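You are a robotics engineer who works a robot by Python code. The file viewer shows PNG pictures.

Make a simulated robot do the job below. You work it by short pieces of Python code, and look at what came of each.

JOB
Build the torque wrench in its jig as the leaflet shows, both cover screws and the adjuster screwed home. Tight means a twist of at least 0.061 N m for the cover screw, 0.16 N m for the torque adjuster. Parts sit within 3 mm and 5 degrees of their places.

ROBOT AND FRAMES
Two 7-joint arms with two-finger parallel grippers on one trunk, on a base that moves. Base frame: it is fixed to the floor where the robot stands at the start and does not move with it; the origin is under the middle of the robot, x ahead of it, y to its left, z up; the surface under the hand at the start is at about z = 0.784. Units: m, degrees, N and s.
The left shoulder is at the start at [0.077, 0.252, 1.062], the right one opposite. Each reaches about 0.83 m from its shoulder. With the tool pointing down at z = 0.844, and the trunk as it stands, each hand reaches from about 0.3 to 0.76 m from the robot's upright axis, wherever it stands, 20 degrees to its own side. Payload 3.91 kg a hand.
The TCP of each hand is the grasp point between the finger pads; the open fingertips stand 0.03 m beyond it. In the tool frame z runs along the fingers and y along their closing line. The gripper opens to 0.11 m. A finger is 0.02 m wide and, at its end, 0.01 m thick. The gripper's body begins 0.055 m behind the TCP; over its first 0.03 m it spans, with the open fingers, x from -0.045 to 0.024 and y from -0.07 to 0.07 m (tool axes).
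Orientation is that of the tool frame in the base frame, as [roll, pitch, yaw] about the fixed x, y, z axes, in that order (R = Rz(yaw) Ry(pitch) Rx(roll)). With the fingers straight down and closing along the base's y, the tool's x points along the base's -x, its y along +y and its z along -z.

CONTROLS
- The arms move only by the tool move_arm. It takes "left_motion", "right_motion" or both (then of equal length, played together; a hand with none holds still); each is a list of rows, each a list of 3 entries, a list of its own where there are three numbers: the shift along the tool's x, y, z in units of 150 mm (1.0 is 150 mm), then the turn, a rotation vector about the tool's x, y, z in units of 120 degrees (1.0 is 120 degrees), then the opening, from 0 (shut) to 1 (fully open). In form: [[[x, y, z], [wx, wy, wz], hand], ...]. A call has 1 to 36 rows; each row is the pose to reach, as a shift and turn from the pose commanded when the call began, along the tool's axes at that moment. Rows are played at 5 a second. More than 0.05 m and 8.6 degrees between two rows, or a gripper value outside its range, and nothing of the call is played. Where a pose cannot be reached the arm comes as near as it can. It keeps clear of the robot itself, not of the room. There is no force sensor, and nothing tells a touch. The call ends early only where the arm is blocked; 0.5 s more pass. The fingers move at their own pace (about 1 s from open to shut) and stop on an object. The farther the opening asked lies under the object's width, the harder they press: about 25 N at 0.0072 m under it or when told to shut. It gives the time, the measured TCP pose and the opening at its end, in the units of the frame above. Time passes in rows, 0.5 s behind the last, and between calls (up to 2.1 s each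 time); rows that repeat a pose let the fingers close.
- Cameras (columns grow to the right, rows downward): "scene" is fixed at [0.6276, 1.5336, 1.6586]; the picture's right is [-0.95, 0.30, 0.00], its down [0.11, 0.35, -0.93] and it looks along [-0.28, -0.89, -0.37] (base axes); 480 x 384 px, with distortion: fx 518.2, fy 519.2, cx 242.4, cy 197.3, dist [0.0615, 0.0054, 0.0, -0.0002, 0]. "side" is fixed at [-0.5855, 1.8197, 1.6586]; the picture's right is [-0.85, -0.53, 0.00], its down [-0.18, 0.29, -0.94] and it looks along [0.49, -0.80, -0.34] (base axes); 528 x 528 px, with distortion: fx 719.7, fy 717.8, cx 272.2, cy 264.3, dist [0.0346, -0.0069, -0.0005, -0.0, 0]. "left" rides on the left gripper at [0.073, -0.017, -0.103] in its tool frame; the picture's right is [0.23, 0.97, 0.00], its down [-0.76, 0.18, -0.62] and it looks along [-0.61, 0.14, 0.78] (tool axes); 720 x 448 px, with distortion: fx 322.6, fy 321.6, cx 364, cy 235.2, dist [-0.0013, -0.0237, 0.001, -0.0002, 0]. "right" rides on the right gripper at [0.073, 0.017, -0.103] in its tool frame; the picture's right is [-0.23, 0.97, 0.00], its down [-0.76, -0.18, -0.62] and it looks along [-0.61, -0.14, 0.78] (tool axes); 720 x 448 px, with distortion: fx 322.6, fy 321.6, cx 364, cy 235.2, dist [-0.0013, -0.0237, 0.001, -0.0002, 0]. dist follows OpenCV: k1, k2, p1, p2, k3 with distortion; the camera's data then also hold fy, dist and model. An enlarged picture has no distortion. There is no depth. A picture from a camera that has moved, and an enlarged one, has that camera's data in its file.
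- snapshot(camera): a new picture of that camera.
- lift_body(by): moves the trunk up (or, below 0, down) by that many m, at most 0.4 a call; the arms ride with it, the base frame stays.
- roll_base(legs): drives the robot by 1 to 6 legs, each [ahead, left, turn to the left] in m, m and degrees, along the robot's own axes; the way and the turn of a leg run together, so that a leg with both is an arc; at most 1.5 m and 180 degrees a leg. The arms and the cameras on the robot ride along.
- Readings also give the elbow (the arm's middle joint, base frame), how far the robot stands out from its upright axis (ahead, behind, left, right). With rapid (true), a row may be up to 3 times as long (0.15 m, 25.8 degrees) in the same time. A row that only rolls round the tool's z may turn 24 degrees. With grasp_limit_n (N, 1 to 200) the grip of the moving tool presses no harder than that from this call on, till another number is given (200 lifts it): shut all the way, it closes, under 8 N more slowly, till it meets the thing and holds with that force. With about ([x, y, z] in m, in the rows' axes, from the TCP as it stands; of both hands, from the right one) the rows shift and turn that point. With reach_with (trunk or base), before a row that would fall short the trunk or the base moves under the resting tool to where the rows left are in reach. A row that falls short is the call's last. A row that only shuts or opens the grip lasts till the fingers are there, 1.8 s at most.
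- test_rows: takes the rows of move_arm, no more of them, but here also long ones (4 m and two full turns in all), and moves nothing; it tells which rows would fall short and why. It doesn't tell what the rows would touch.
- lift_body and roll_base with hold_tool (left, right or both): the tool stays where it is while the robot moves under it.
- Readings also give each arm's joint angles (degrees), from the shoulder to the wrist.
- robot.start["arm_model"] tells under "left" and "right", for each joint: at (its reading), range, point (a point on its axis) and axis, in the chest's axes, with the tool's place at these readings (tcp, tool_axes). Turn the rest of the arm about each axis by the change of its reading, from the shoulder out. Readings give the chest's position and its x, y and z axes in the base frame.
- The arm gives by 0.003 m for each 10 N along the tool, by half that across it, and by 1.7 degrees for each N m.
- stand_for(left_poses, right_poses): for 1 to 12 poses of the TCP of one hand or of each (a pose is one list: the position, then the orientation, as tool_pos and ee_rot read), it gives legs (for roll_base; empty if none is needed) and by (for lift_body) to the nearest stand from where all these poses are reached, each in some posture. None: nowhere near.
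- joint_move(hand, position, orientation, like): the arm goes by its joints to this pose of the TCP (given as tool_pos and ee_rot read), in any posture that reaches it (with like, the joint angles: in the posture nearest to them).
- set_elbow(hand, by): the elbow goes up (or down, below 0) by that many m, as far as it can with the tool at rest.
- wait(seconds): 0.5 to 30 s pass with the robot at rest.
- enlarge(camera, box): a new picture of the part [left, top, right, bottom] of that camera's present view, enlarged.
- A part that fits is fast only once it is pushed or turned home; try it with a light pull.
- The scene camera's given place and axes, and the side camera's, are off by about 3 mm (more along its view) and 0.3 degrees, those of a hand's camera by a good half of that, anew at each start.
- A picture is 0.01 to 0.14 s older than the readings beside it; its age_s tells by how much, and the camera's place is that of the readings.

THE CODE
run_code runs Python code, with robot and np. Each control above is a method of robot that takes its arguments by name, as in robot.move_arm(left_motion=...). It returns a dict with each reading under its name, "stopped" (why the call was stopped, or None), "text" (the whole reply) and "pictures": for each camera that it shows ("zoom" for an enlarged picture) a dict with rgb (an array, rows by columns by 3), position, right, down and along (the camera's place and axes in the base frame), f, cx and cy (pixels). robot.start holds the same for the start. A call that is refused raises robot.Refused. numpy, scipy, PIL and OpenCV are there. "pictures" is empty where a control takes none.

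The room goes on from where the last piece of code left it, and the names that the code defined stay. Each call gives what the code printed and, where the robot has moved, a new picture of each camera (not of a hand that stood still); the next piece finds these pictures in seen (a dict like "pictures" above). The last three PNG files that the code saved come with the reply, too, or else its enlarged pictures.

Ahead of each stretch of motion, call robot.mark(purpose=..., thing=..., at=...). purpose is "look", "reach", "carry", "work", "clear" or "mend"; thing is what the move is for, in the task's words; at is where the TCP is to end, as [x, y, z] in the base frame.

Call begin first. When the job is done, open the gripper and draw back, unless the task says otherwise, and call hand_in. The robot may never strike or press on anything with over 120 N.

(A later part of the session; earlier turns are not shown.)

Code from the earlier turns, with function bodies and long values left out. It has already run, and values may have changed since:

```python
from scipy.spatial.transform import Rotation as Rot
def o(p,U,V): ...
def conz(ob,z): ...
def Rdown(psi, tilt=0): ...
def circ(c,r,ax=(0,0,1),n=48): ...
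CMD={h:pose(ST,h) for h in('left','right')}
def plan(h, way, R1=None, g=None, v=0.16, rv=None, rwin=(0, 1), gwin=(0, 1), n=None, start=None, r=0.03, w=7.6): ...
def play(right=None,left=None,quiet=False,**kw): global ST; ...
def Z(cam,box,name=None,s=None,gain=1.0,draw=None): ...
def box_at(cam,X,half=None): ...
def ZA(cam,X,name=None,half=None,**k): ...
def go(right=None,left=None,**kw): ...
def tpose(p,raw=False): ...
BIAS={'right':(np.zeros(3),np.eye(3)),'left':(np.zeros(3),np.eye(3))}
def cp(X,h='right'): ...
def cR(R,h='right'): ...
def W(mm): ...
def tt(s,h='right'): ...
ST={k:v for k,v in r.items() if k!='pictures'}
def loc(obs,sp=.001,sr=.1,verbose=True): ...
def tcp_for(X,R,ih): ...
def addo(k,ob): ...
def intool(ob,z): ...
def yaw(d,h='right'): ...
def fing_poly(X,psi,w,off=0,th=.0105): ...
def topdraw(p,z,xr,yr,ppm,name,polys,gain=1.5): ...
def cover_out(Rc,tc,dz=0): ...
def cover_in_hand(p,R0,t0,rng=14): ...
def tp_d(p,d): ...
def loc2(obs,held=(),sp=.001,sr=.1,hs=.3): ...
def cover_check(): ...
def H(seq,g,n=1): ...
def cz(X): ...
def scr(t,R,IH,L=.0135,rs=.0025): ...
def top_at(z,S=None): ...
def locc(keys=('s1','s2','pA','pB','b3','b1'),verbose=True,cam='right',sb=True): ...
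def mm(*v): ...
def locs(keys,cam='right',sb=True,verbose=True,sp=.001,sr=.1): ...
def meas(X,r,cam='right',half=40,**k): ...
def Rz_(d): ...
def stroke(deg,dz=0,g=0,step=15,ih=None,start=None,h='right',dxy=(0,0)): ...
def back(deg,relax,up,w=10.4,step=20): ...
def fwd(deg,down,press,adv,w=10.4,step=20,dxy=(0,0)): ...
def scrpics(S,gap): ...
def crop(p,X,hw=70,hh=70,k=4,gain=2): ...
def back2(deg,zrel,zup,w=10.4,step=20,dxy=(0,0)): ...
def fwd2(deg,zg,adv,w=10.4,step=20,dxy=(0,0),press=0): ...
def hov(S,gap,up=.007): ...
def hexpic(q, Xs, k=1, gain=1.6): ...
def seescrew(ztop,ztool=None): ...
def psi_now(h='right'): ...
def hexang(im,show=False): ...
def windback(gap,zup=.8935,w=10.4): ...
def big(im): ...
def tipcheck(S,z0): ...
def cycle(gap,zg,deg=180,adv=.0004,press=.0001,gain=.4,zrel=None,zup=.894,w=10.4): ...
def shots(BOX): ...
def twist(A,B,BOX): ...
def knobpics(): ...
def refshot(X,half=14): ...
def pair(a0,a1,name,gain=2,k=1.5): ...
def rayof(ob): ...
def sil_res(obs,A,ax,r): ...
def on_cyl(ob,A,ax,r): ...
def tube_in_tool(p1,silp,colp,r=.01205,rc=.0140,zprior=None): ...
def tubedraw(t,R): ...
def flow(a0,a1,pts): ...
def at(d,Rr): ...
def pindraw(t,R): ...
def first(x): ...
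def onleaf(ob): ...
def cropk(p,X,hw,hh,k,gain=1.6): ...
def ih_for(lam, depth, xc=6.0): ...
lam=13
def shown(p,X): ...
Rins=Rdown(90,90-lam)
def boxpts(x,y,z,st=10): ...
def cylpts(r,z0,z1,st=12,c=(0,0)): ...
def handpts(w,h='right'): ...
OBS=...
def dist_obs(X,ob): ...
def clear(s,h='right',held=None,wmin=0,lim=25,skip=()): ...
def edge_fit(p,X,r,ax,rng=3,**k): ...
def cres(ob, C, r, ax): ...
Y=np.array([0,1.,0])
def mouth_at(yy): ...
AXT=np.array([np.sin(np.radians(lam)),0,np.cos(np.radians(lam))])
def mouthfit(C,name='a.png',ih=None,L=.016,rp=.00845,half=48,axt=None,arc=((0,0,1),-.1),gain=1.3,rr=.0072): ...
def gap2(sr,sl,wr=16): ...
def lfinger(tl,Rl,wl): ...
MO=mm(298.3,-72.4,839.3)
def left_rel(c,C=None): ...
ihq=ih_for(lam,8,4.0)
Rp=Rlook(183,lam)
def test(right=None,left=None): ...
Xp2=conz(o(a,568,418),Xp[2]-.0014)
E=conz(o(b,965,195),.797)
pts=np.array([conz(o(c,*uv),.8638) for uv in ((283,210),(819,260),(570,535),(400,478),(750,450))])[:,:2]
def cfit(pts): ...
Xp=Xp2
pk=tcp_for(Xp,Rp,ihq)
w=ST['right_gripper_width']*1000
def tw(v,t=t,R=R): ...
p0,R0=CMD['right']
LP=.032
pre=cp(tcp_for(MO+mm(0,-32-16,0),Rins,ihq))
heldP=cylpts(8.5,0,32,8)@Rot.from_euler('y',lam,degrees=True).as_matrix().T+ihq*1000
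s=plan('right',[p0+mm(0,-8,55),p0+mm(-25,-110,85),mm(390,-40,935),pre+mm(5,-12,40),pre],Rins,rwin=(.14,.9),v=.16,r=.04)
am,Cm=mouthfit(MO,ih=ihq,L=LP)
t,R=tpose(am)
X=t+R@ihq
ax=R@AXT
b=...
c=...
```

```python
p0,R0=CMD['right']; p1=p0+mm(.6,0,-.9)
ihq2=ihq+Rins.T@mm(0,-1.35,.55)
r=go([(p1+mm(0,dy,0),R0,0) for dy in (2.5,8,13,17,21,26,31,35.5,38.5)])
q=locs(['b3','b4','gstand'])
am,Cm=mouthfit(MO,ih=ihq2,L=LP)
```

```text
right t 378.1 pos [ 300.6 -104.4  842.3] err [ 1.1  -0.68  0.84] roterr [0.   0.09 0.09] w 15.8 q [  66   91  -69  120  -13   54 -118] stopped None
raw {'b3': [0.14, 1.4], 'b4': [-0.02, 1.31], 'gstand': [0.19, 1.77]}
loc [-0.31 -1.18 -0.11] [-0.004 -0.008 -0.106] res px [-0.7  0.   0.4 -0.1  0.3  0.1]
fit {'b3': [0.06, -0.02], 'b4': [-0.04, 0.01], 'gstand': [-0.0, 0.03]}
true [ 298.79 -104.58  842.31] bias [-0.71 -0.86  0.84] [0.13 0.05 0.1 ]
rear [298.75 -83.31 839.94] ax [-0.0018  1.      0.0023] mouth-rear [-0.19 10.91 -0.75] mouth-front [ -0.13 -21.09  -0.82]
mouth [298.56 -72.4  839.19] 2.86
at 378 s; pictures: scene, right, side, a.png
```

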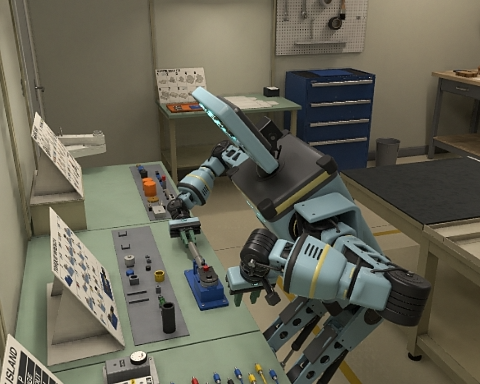

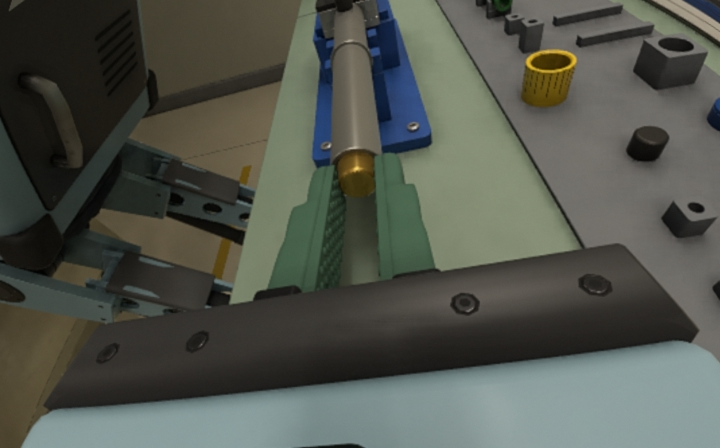

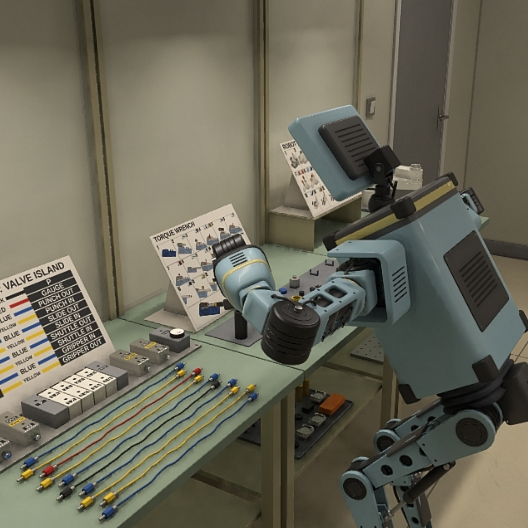

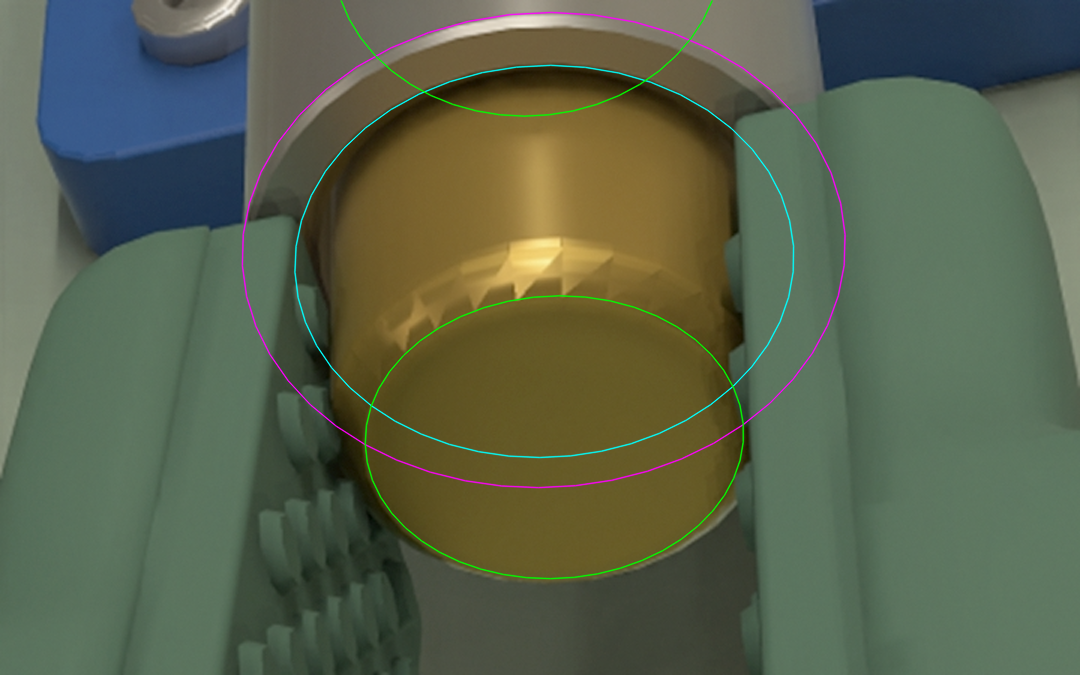

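```python
p0,R0=CMD['right']
robot.mark(purpose='clear',thing='plunger',at=[float(v) for v in p0+mm(0,-20,3)])
r=play([(p0,R0,W(23)),(p0,R0,W(23)),(p0+mm(0,-4,0),R0,W(24)),(p0+mm(0,-12,1),R0,W(25)),(p0+mm(0,-20,4),R0,W(26))],grasp_limit_n=200)
a=ZA('right',MO+mm(0,-6,0),'a.png',half=50,gain=1.4)
# spring grasp plan
TH=45; RS=Rdown(90,TH); ihs=ih_for(90-TH,7.5,2.5); AXS=np.array([np.cos(np.radians(TH)),0,np.sin(np.radians(TH))])
Xs=mm(447.4,179.5,797); pk=tcp_for(Xs,RS,ihs); pre=pk+mm(0,-16,26)
OBS.update({'pinst':('box',438,454,102,117,807),'scr2':('box',438,454,142,157,798),'pawl1':('box',459,474,46,61,797)})
p0,R0=CMD['right']
s=plan('right',[p0+mm(25,-10,45),mm(420,20,895),pre],RS,rwin=(.05,.8),v=.16,r=.05)
print(len(s),tt(s+plan('right',[pk],start=s[-1]))); clear(s); clear(plan('right',[pk],start=s[-1],n=5))
```

```text
right t 380.2 pos [ 300.7 -124.1  846.4] err [ 1.2  -0.38  0.94] roterr [0.   0.09 0.09] w 26.3 q [  66   93  -69  118  -11   58 -120] stopped None
14 OK
{('fing', 'tube'): (18.0, 3), ('fing', 'scr2'): (17.3, 13), ('fing', 'spring'): (18.7, 13)}
{('fing', 'spring'): (3.4, 4), ('fing', 'scr2'): (8.8, 4), ('fing', 'table'): (4.2, 4), ('body', 'pinst'): (19.1, 4)}
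at 380 s; pictures: scene, right, side, a.png
```

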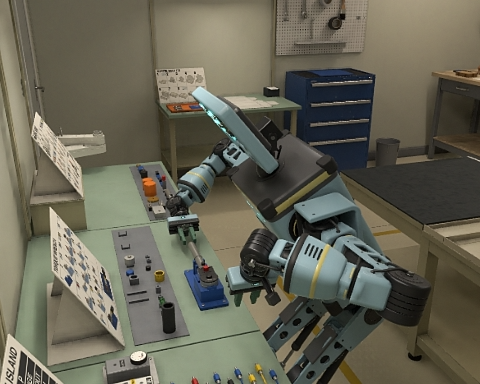

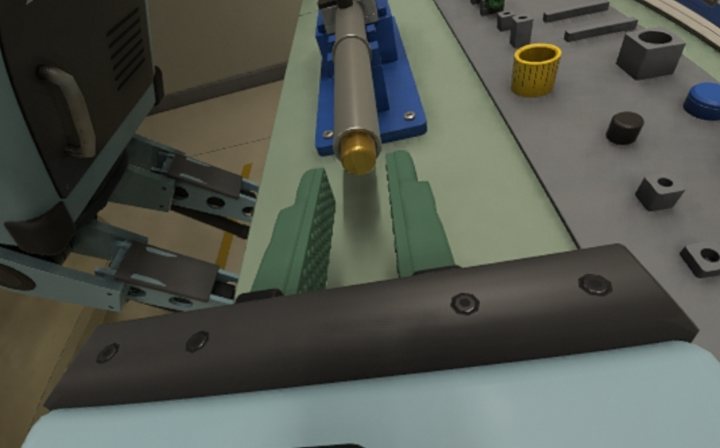

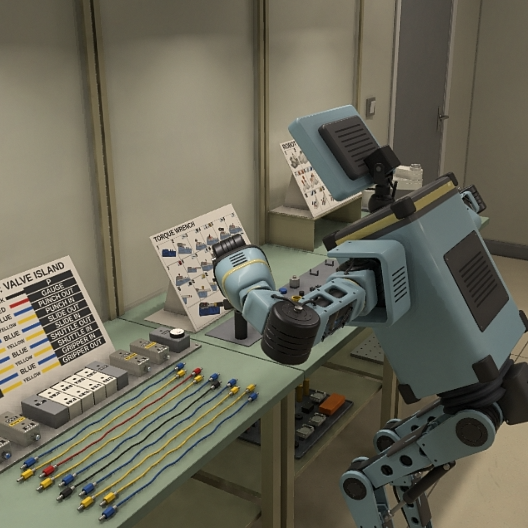

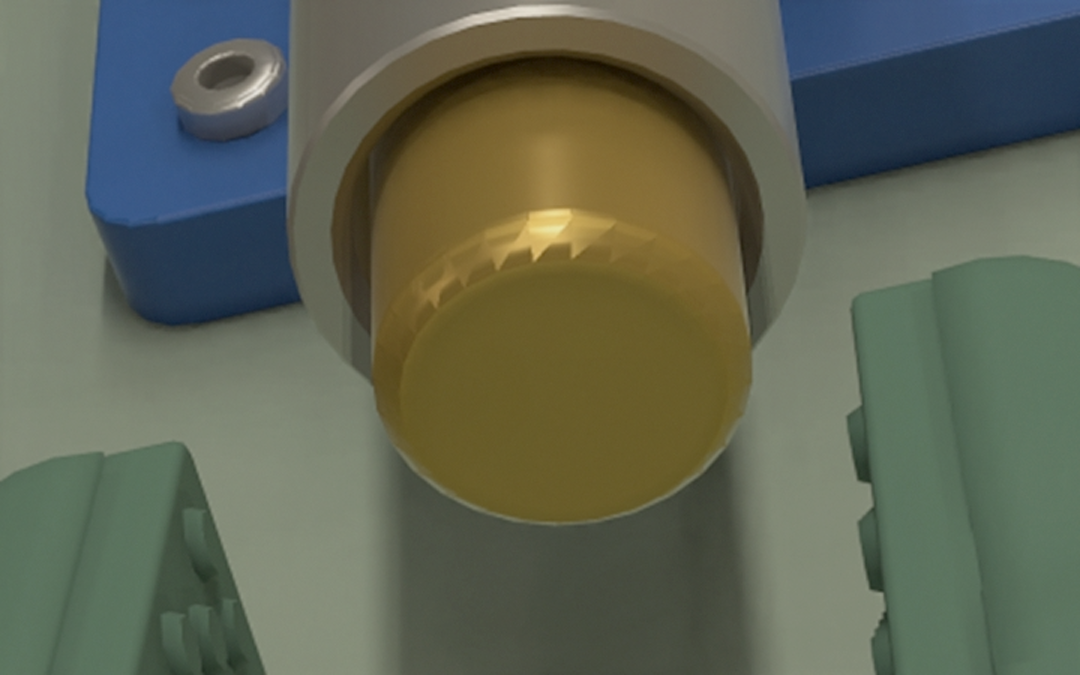

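```python
OBS['tube']=('box',286,311,-84,117,853)
s=plan('right',[p0+mm(28,-16,50),mm(420,20,897),pre],RS,rwin=(.05,.8),v=.16,r=.05)
clear(s)
robot.mark(purpose='reach',thing='spring',at=[float(v) for v in pk])
r=go(s)
a=ZA('right',Xs+mm(0,22,0),'a.png',half=90,gain=1.8,draw=[circ(Xs,.00845,Y),circ(Xs+mm(0,67.5,0),.00845,Y)])
b=ZA('right',Xs+mm(0,5,0),'b.png',half=45,gain=1.8)
c=ZA('side',Xs+mm(0,10,10),'c.png',half=16,gain=1.6,draw=[circ(Xs,.00845,Y),circ(Xs+mm(0,67.5,0),.00845,Y)])
```

```text
{('fing', 'tube'): (10.0, 0), ('fing', 'scr2'): (17.3, 13), ('fing', 'spring'): (18.7, 13)}
right t 383.4 pos [448.3 148.1 842.6] err [ 0.9   0.43 -0.2 ] roterr [-0.  -0.  -0.2] w 26.3 q [101  38 -78 109 -88  52 -27] stopped None
at 383 s; pictures: scene, right, side, a.png, b.png, c.png
```

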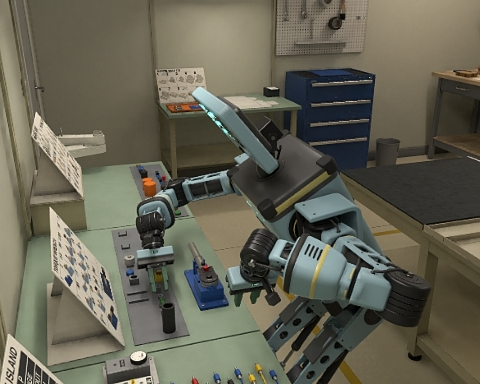

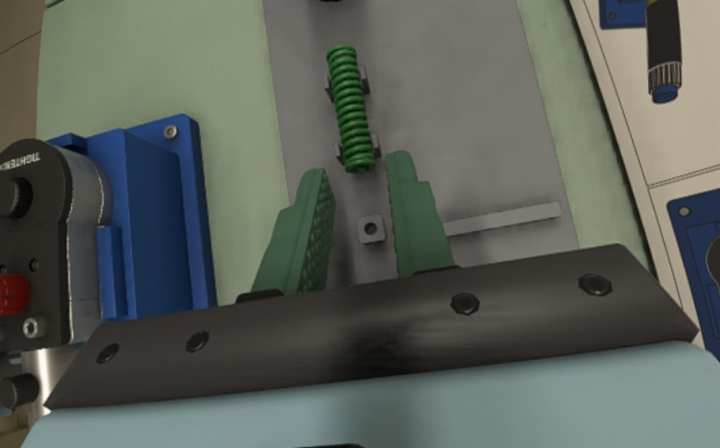

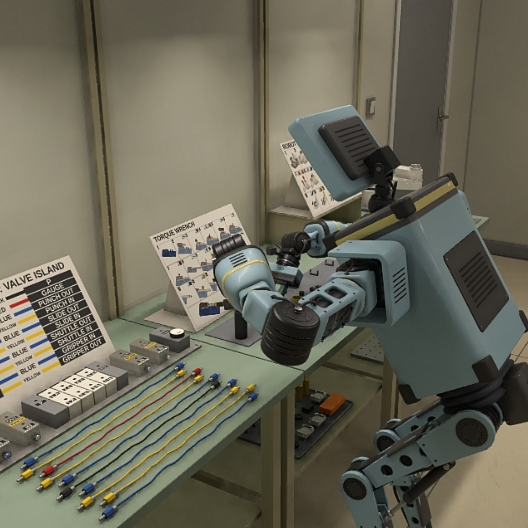

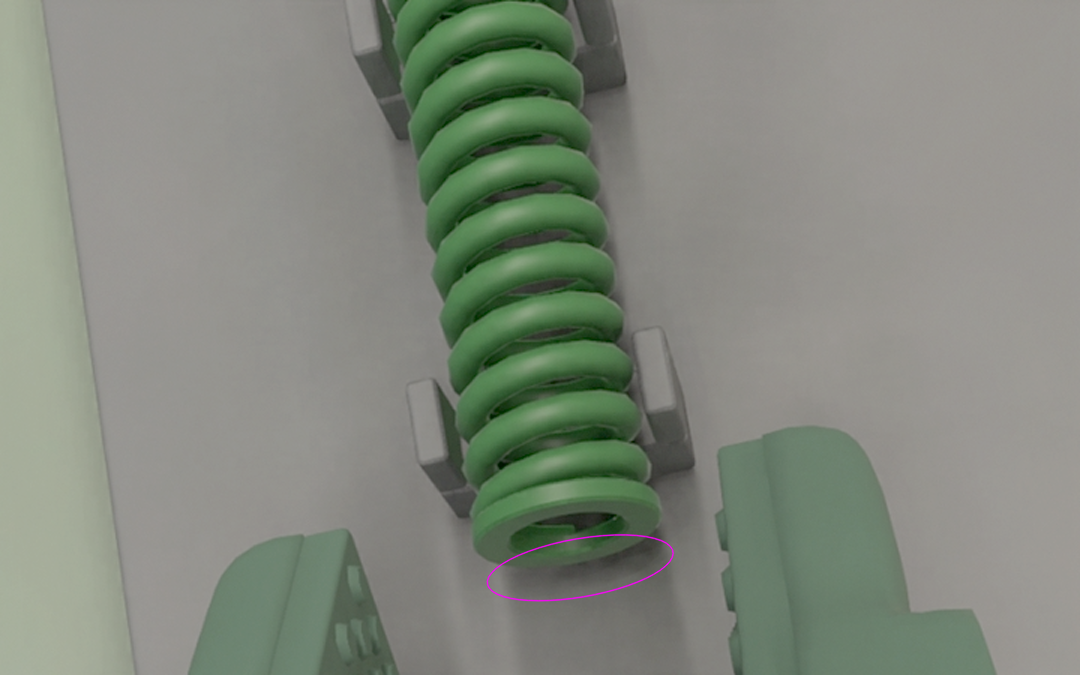

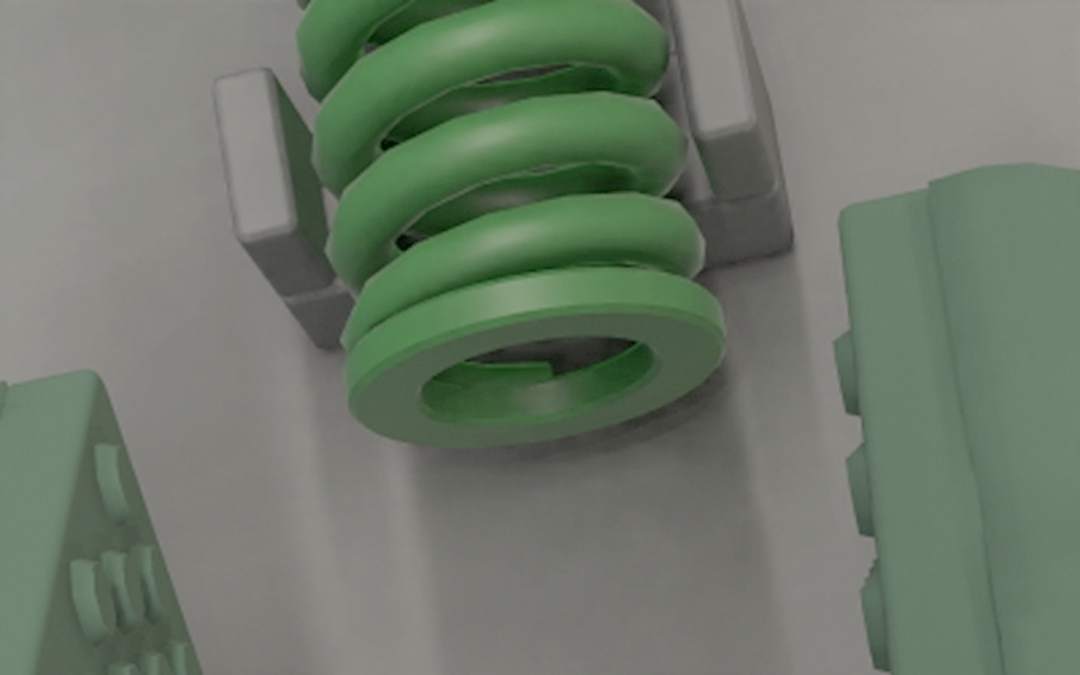

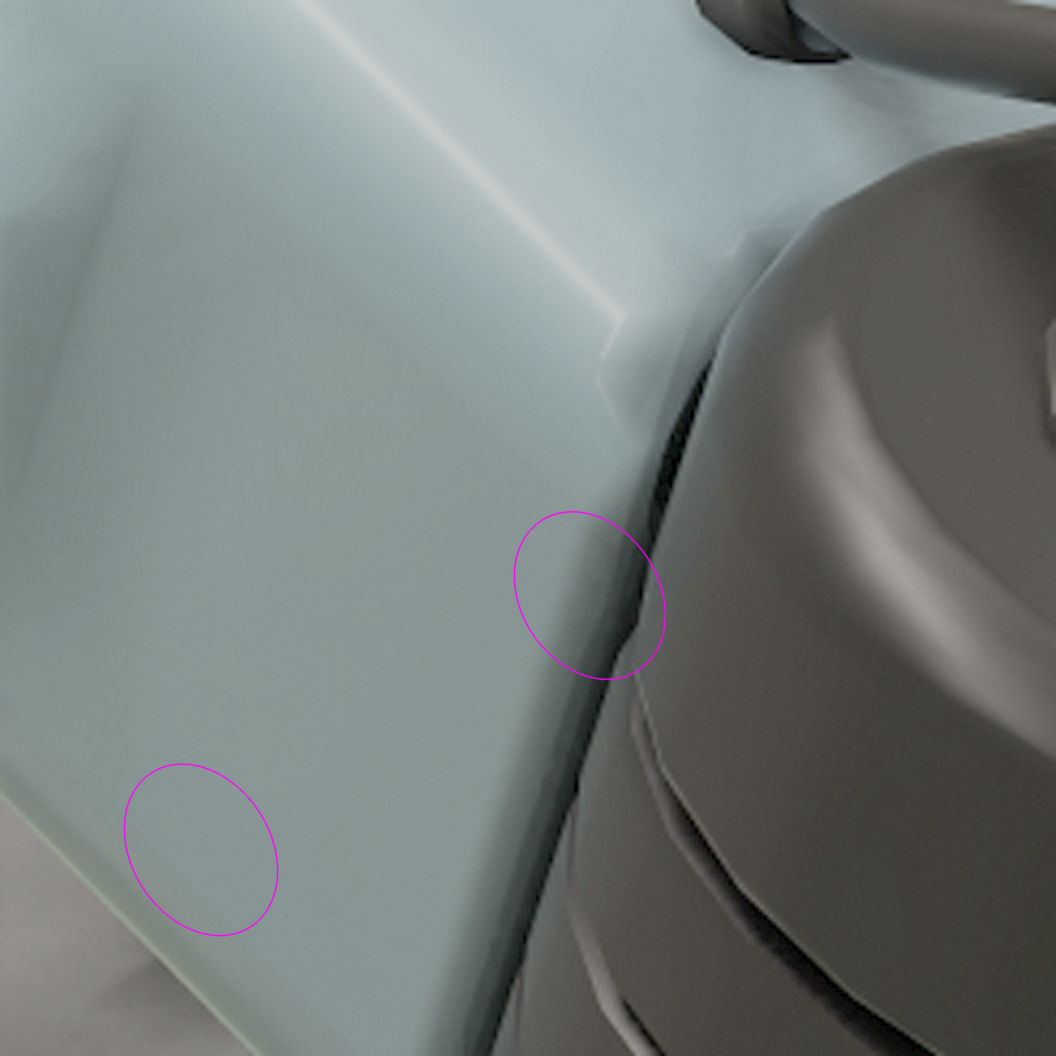

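```python
a_s,b_s=a,b
q=locs(['b2','scr2'])
base_r=conz(o(b,793,250),.7837); base_l=conz(o(b,320,350),.7837); print('base',base_r*1000,base_l*1000)
def at_y(ob,y):
    oo,d=rayof(ob); return oo+d*(y-oo[1])/d[1]
yb=(base_r[1]+base_l[1])/2
print('prong tops',[np.round(at_y(o(b,*uv),yb)*1000,1) for uv in ((240,243),(297,233),(697,137),(755,127))])
print('bed',[np.round(at_y(o(b,*uv),yb)*1000,1) for uv in ((285,299),(776,193))])
for zz in (796,797,798,799):
    C=conz(o(b,538,378),zz/1000); print(zz,np.round(C*1000,1),np.round(np.array(sil_res([o(b,346,385),o(b,724,330)],C,Y,0))*1000,2))
d=ZA('right',Xs+mm(0,62,0),'a.png',half=45,gain=1.8)
e=ZA('scene',Xs+mm(0,30,5),'c.png',half=14,gain=1.8,draw=[circ(Xs+mm(0,3,0),.00845,Y),circ(Xs+mm(0,70.5,0),.00845,Y)])
```

```text
raw {'b2': [0.02, 0.24], 'scr2': [0.82, -0.17]}
loc [-0.94  0.32 -0.98] [-0.013 -0.017 -0.049] res px [ 0.1 -0.1 -0.2  0.1]
fit {'b2': [-0.01, -0.0], 'scr2': [0.01, 0.0]}
true [447.63 147.77 843.35] bias [0.23 0.1  0.55] [ 0.02 -0.11 -0.24]
base [457.7175 191.0643 783.7   ] [434.2765 191.1942 783.7   ]
prong tops [array([434.2, 191.1, 799.4]), array([436.8, 191.1, 799.1]), array([455.2, 191.1, 800. ]), array([457.7, 191.1, 799.6])]
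bed [array([434.4, 191.1, 791.5]), array([457.7, 191.1, 791.3])]
796 [446.  183.3 796. ] [8.56 8.57]
797 [446.1 183.  797. ] [8.5  8.52]
798 [446.3 182.6 798. ] [8.45 8.47]
799 [446.4 182.3 799. ] [8.4  8.42]
at 383 s; pictures: a.png, c.png
```

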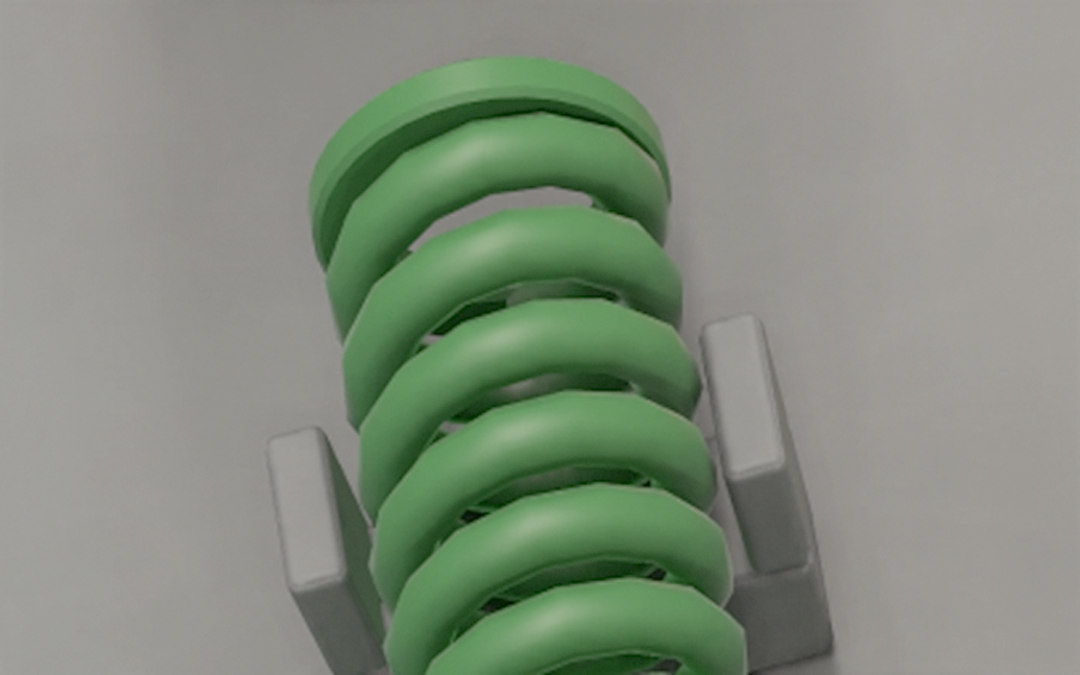

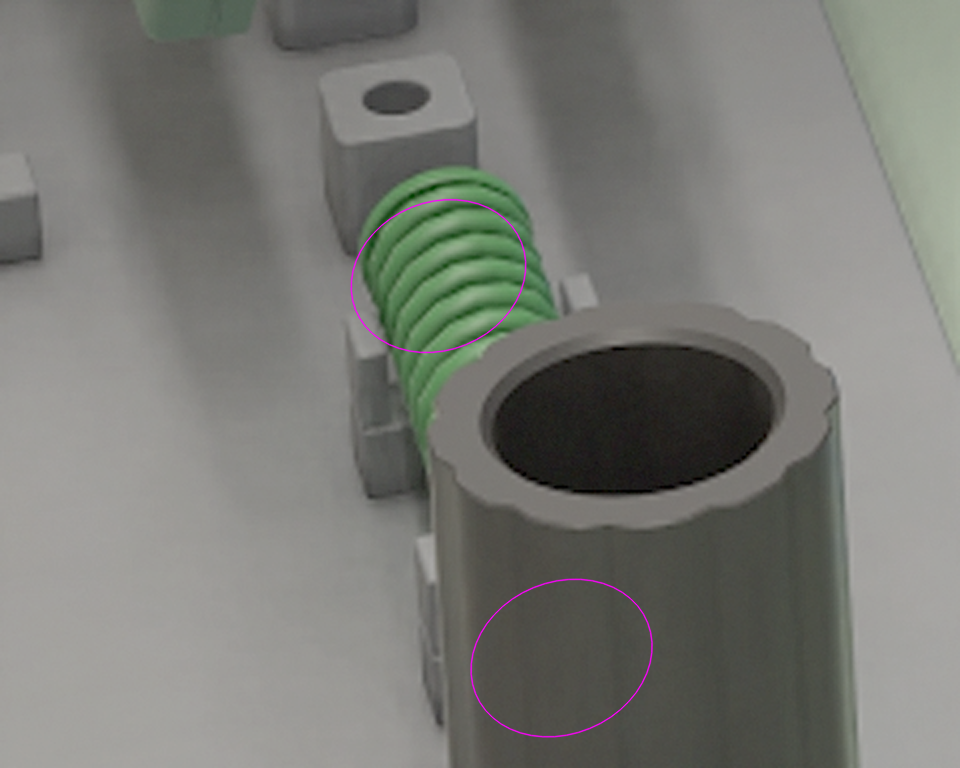

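```python
Xs=conz(o(b_s,538,378),.800); print(Xs*1000)
from scipy.optimize import brentq
sl_=[o(d,309,205),o(d,670,175)]
xs=brentq(lambda x: np.subtract(*sil_res(sl_,np.array([x,.24,.8]),Y,0)),.443,.449); print('front x',xs*1000,np.array(sil_res(sl_,np.array([xs,.24,.8]),Y,0))*1000)
print(on_cyl(o(d,520,56),np.array([xs,.24,.8]),Y,.00845)*1000)
ihs=ih_for(45,7.3,2.5)
pk=tcp_for(Xs,RS,ihs)
s=H(plan('right',[cp(pk)+mm(0,-8,10),cp(pk)],cR(RS),g=W(23),n=6,r=.01),W(23),1)
r=go(s)
q=locs(['b2','scr2'],sb=False)
b=ZA('right',Xs+mm(0,5,0),'b.png',half=48,gain=1.8)
t,R=tpose(b); print(t*1000,pk*1000)
e=ZA('scene',Xs+mm(0,0,3),'c.png',half=12,gain=1.8)
```

```text
[446.4981 181.946  800.    ]
front x 446.52687167155733 [8.3686 8.3686]
[449.7936 247.6457 807.793 ]
right t 384.8 pos [445.4 165.1 821. ] err [-0.87 -0.71  1.75] roterr [ 0.02 -0.11 -0.14] w 23.9 q [ 99  35 -80 107 -91  50 -26] stopped None
raw {'b2': [-0.51, 0.79], 'scr2': [-0.16, 0.41]}
loc [ 0.08 -0.39 -0.49] [-0.008 -0.009  0.037] res px [-0.   0.1  0.  -0.1]
fit {'b2': [0.0, 0.01], 'scr2': [-0.0, -0.0]}
[445.5732 164.9418 820.1001] [446.4981 165.9115 819.799 ]
at 385 s; pictures: scene, right, side, b.png, c.png
```

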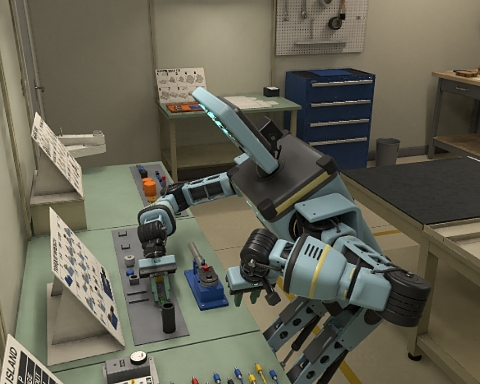

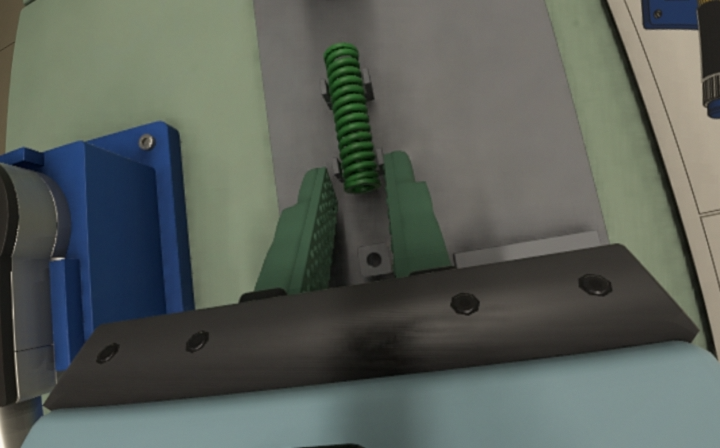

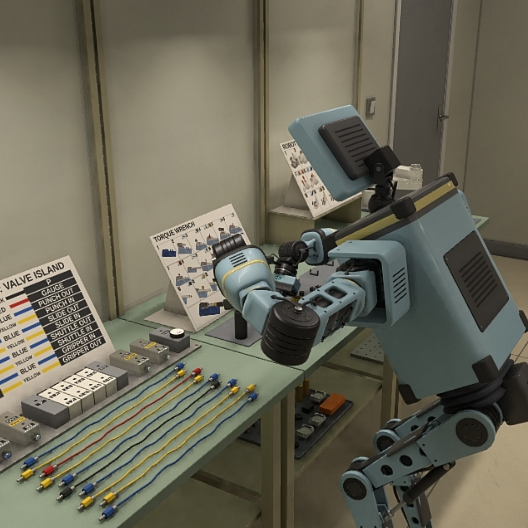

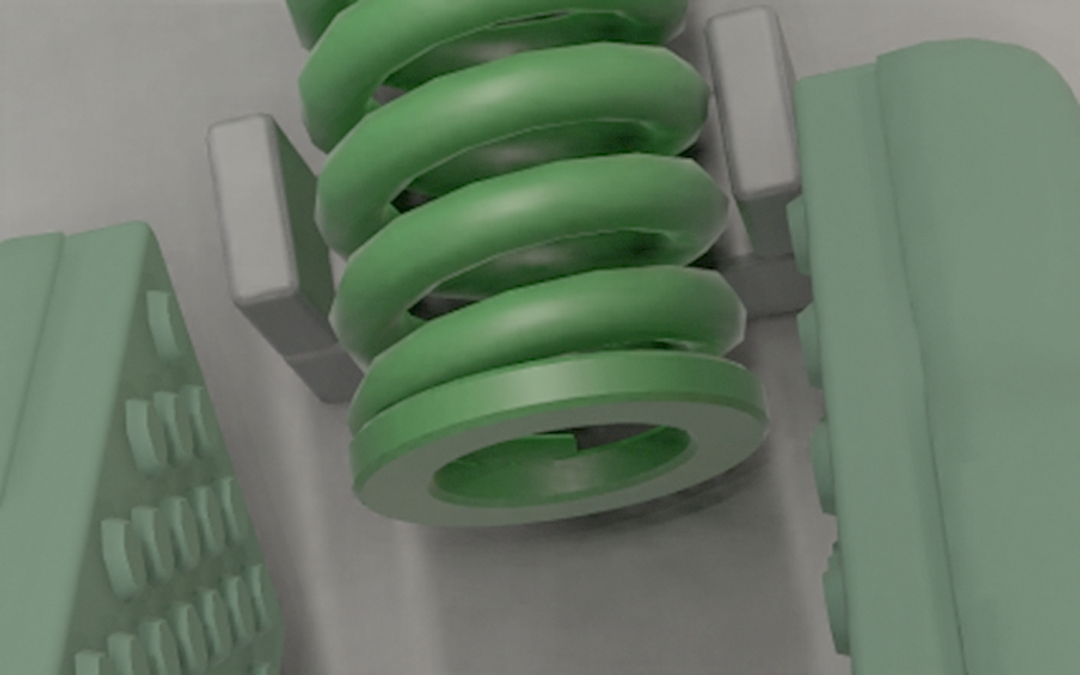

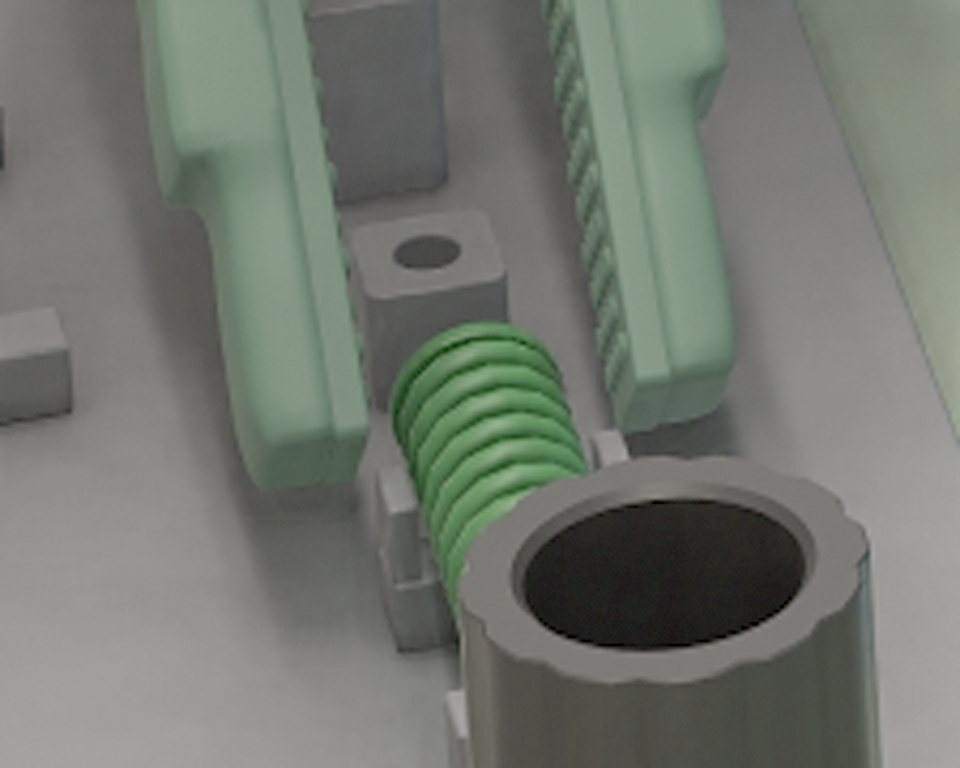

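```python
p0,R0=CMD['right']; p1=p0+mm(.8,1.1,-.3)
r=play([(p1,R0,W(23)),(p1,R0,W(23)),(p1,R0,0),(p1,R0,0)],grasp_limit_n=200)
q=locs(['b2','scr2'],sb=True)
b=ZA('right',Xs+mm(0,5,0),'b.png',half=48,gain=1.8)
t,R=tpose(b); print(t*1000,pk*1000)
d=ZA('right',Xs+mm(0,62,0),'a.png',half=45,gain=1.8)
```

```text
right t 385.9 pos [446.8 165.1 818.1] err [-0.27 -1.81 -0.85] roterr [ 0.02 -0.11 -0.04] w 15.7 q [ 99  35 -80 107 -91  50 -27] stopped None
raw {'b2': [0.92, 0.66], 'scr2': [0.2, 0.71]}
loc [-0.16 -0.73  0.58] [0.006 0.02  0.148] res px [-0.2  0.2  0.1 -0.1]
fit {'b2': [0.01, 0.01], 'scr2': [-0.01, -0.01]}
true [446.71 166.33 820.57] bias [-0.36 -0.58  1.62] [ 0.13 -0.07  0.14]
[446.713  166.3279 820.5672] [446.4981 165.9115 819.799 ]
at 386 s; pictures: scene, right, side, b.png, a.png
```

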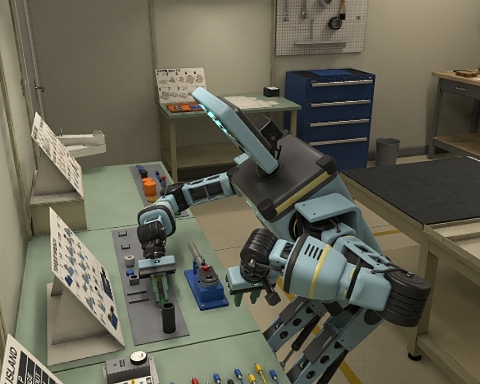

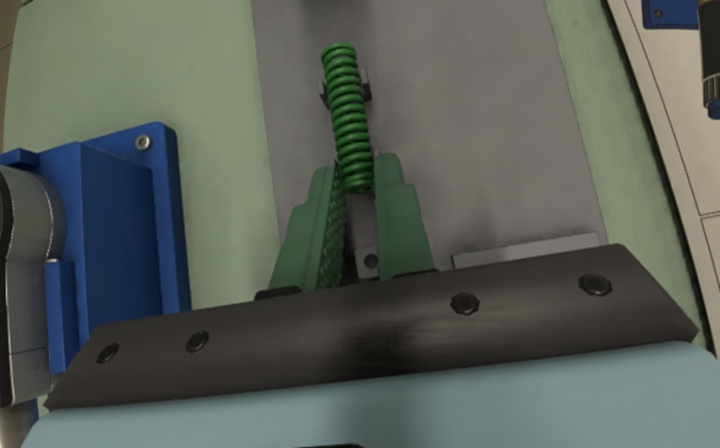

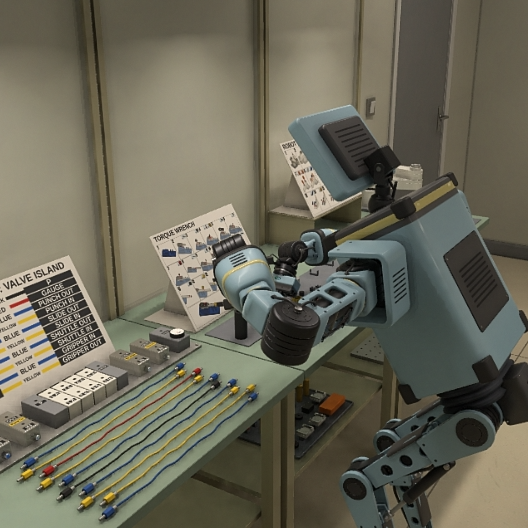

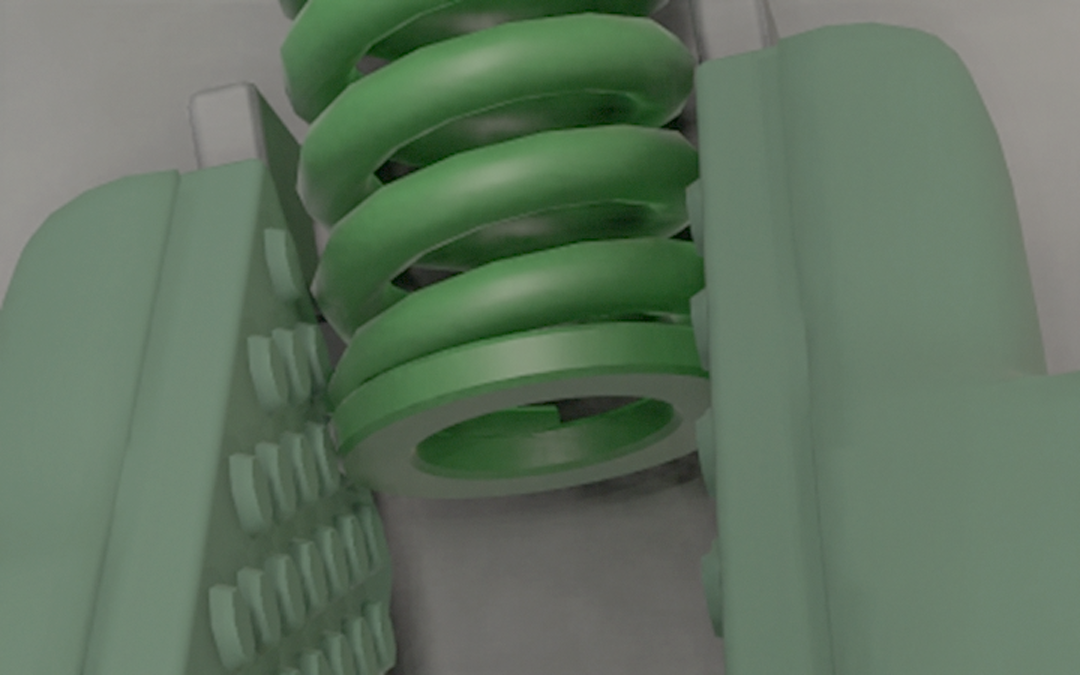

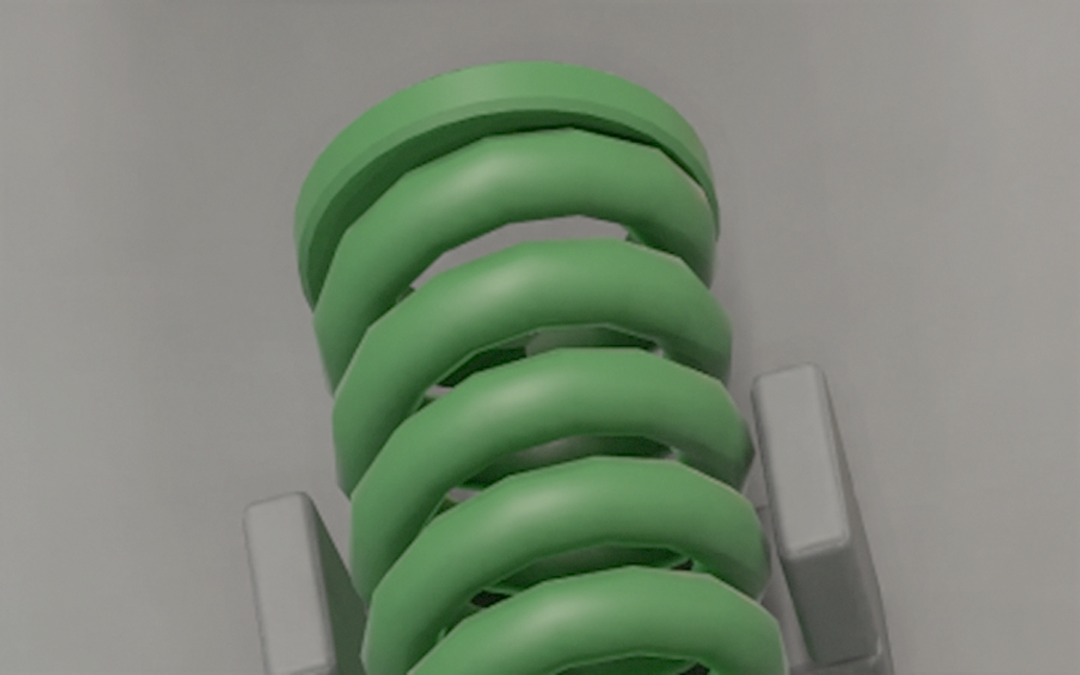

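```python
ihs=(Xs-t)@R; AXS=Y@R; LS=.0658; print(ihs*1000,AXS)
d_ref=d; boxS=box_at('right',Xs+mm(0,62,0),45)
BIAS['right']=(mm(-.6,-.8,.3),np.eye(3))
pre=cp(tcp_for(MO+mm(0,-65.8-11-8,0),RS,ihs))
robot.mark(purpose='carry',thing='spring',at=[float(v) for v in pre+mm(0,72,0)])
p0,R0=CMD['right']
r=go(plan('right',[p0+mm(0,-3,22)],n=4))
d=Z('right',boxS,None); pair(d_ref,d,'a.png',gain=1.8,k=1)
del OBS['spring']; OBS['cradle']=('box',434,458,191,240,800)
heldS=cylpts(8.5,0,66,8)@Rot.from_euler('y',45,degrees=True).as_matrix().T+ihs*1000
p0,R0=CMD['right']
s=plan('right',[p0+mm(-8,-25,35),mm(385,-130,885),pre+mm(14,-22,14),pre],RS,v=.16,r=.04)
print(len(s),tt(s)); clear(s,held=heldS,wmin=16)
```

```text
[-3.5461 -0.0987 25.5813] [0.7058 0.0066 0.7084]
right t 387.0 pos [446.8 163.5 839.9] err [-0.27 -0.41 -1.05] roterr [-0.08 -0.18 -0.31] w 15.7 q [101  36 -78 108 -90  52 -25] stopped None
16 OK
{('held', 'cradle'): (18.0, 0), ('held', 'tube'): (6.4, 15)}
at 387 s; pictures: scene, right, side, a.png
```

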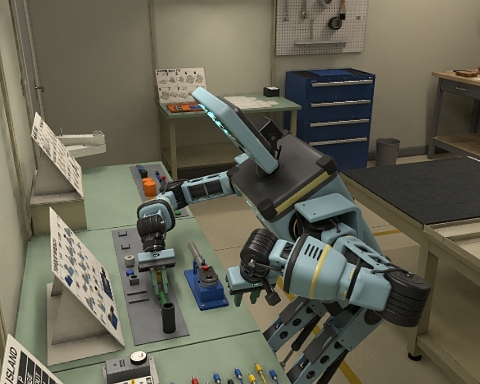

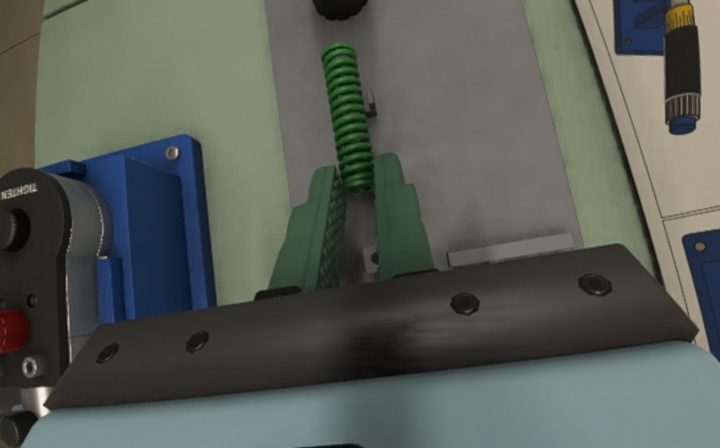

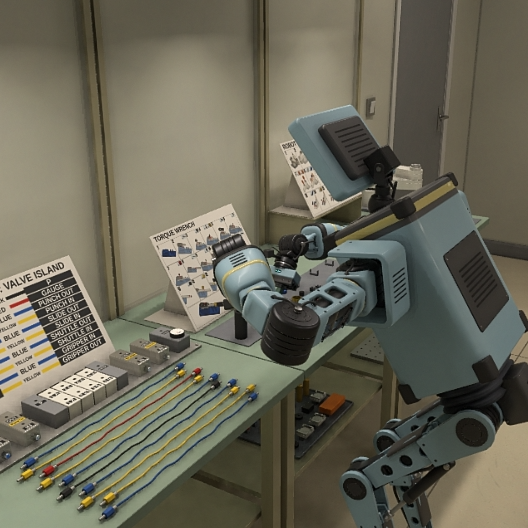

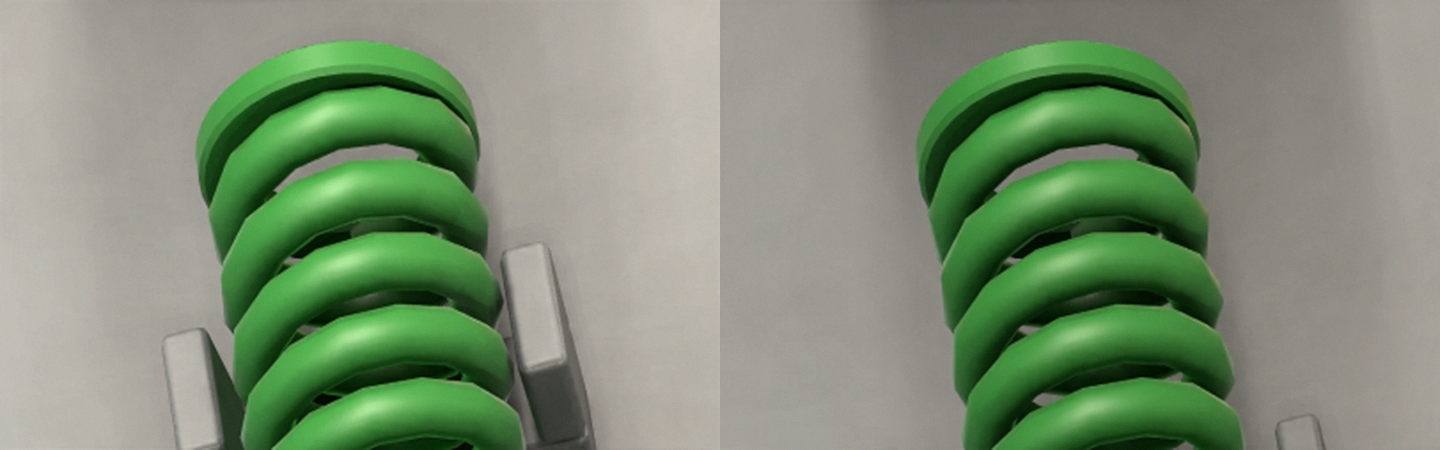

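```python
r=play(s)
t,R=tpose(Z('right',boxS,None)); X=t+R@ihs; ax=R@AXS; print('rear',X*1000,'front',(X+ax*LS)*1000,ax)
a=Z('right',[280,0,400,75],'a.png',gain=1.5,draw=[circ(X+ax*LS,.00845,ax),circ(MO+mm(0,.4,0),.0121,Y),circ(MO+mm(0,-9.7,-.45),.00845,Y)])
c=ZA('scene',MO+mm(0,-40,0),'c.png',half=14,gain=1.5,draw=[circ(X,.00845,ax),circ(X+ax*LS,.00845,ax),circ(MO+mm(0,.4,0),.0121,Y)])
```

```text
right t 390.6 pos [ 298.  -172.4  859.3] err [-1.   -0.42 -0.3 ] roterr [-0.1  -0.07 -0.07] w 15.7 q [ 89 101 -75 126 -48  59 -83] stopped None
rear [ 297.8581 -156.9579  839.3212] front [298.1929 -91.1587 839.3238] [0.0051 1.     0.    ]
at 391 s; pictures: scene, right, side, a.png, c.png
```

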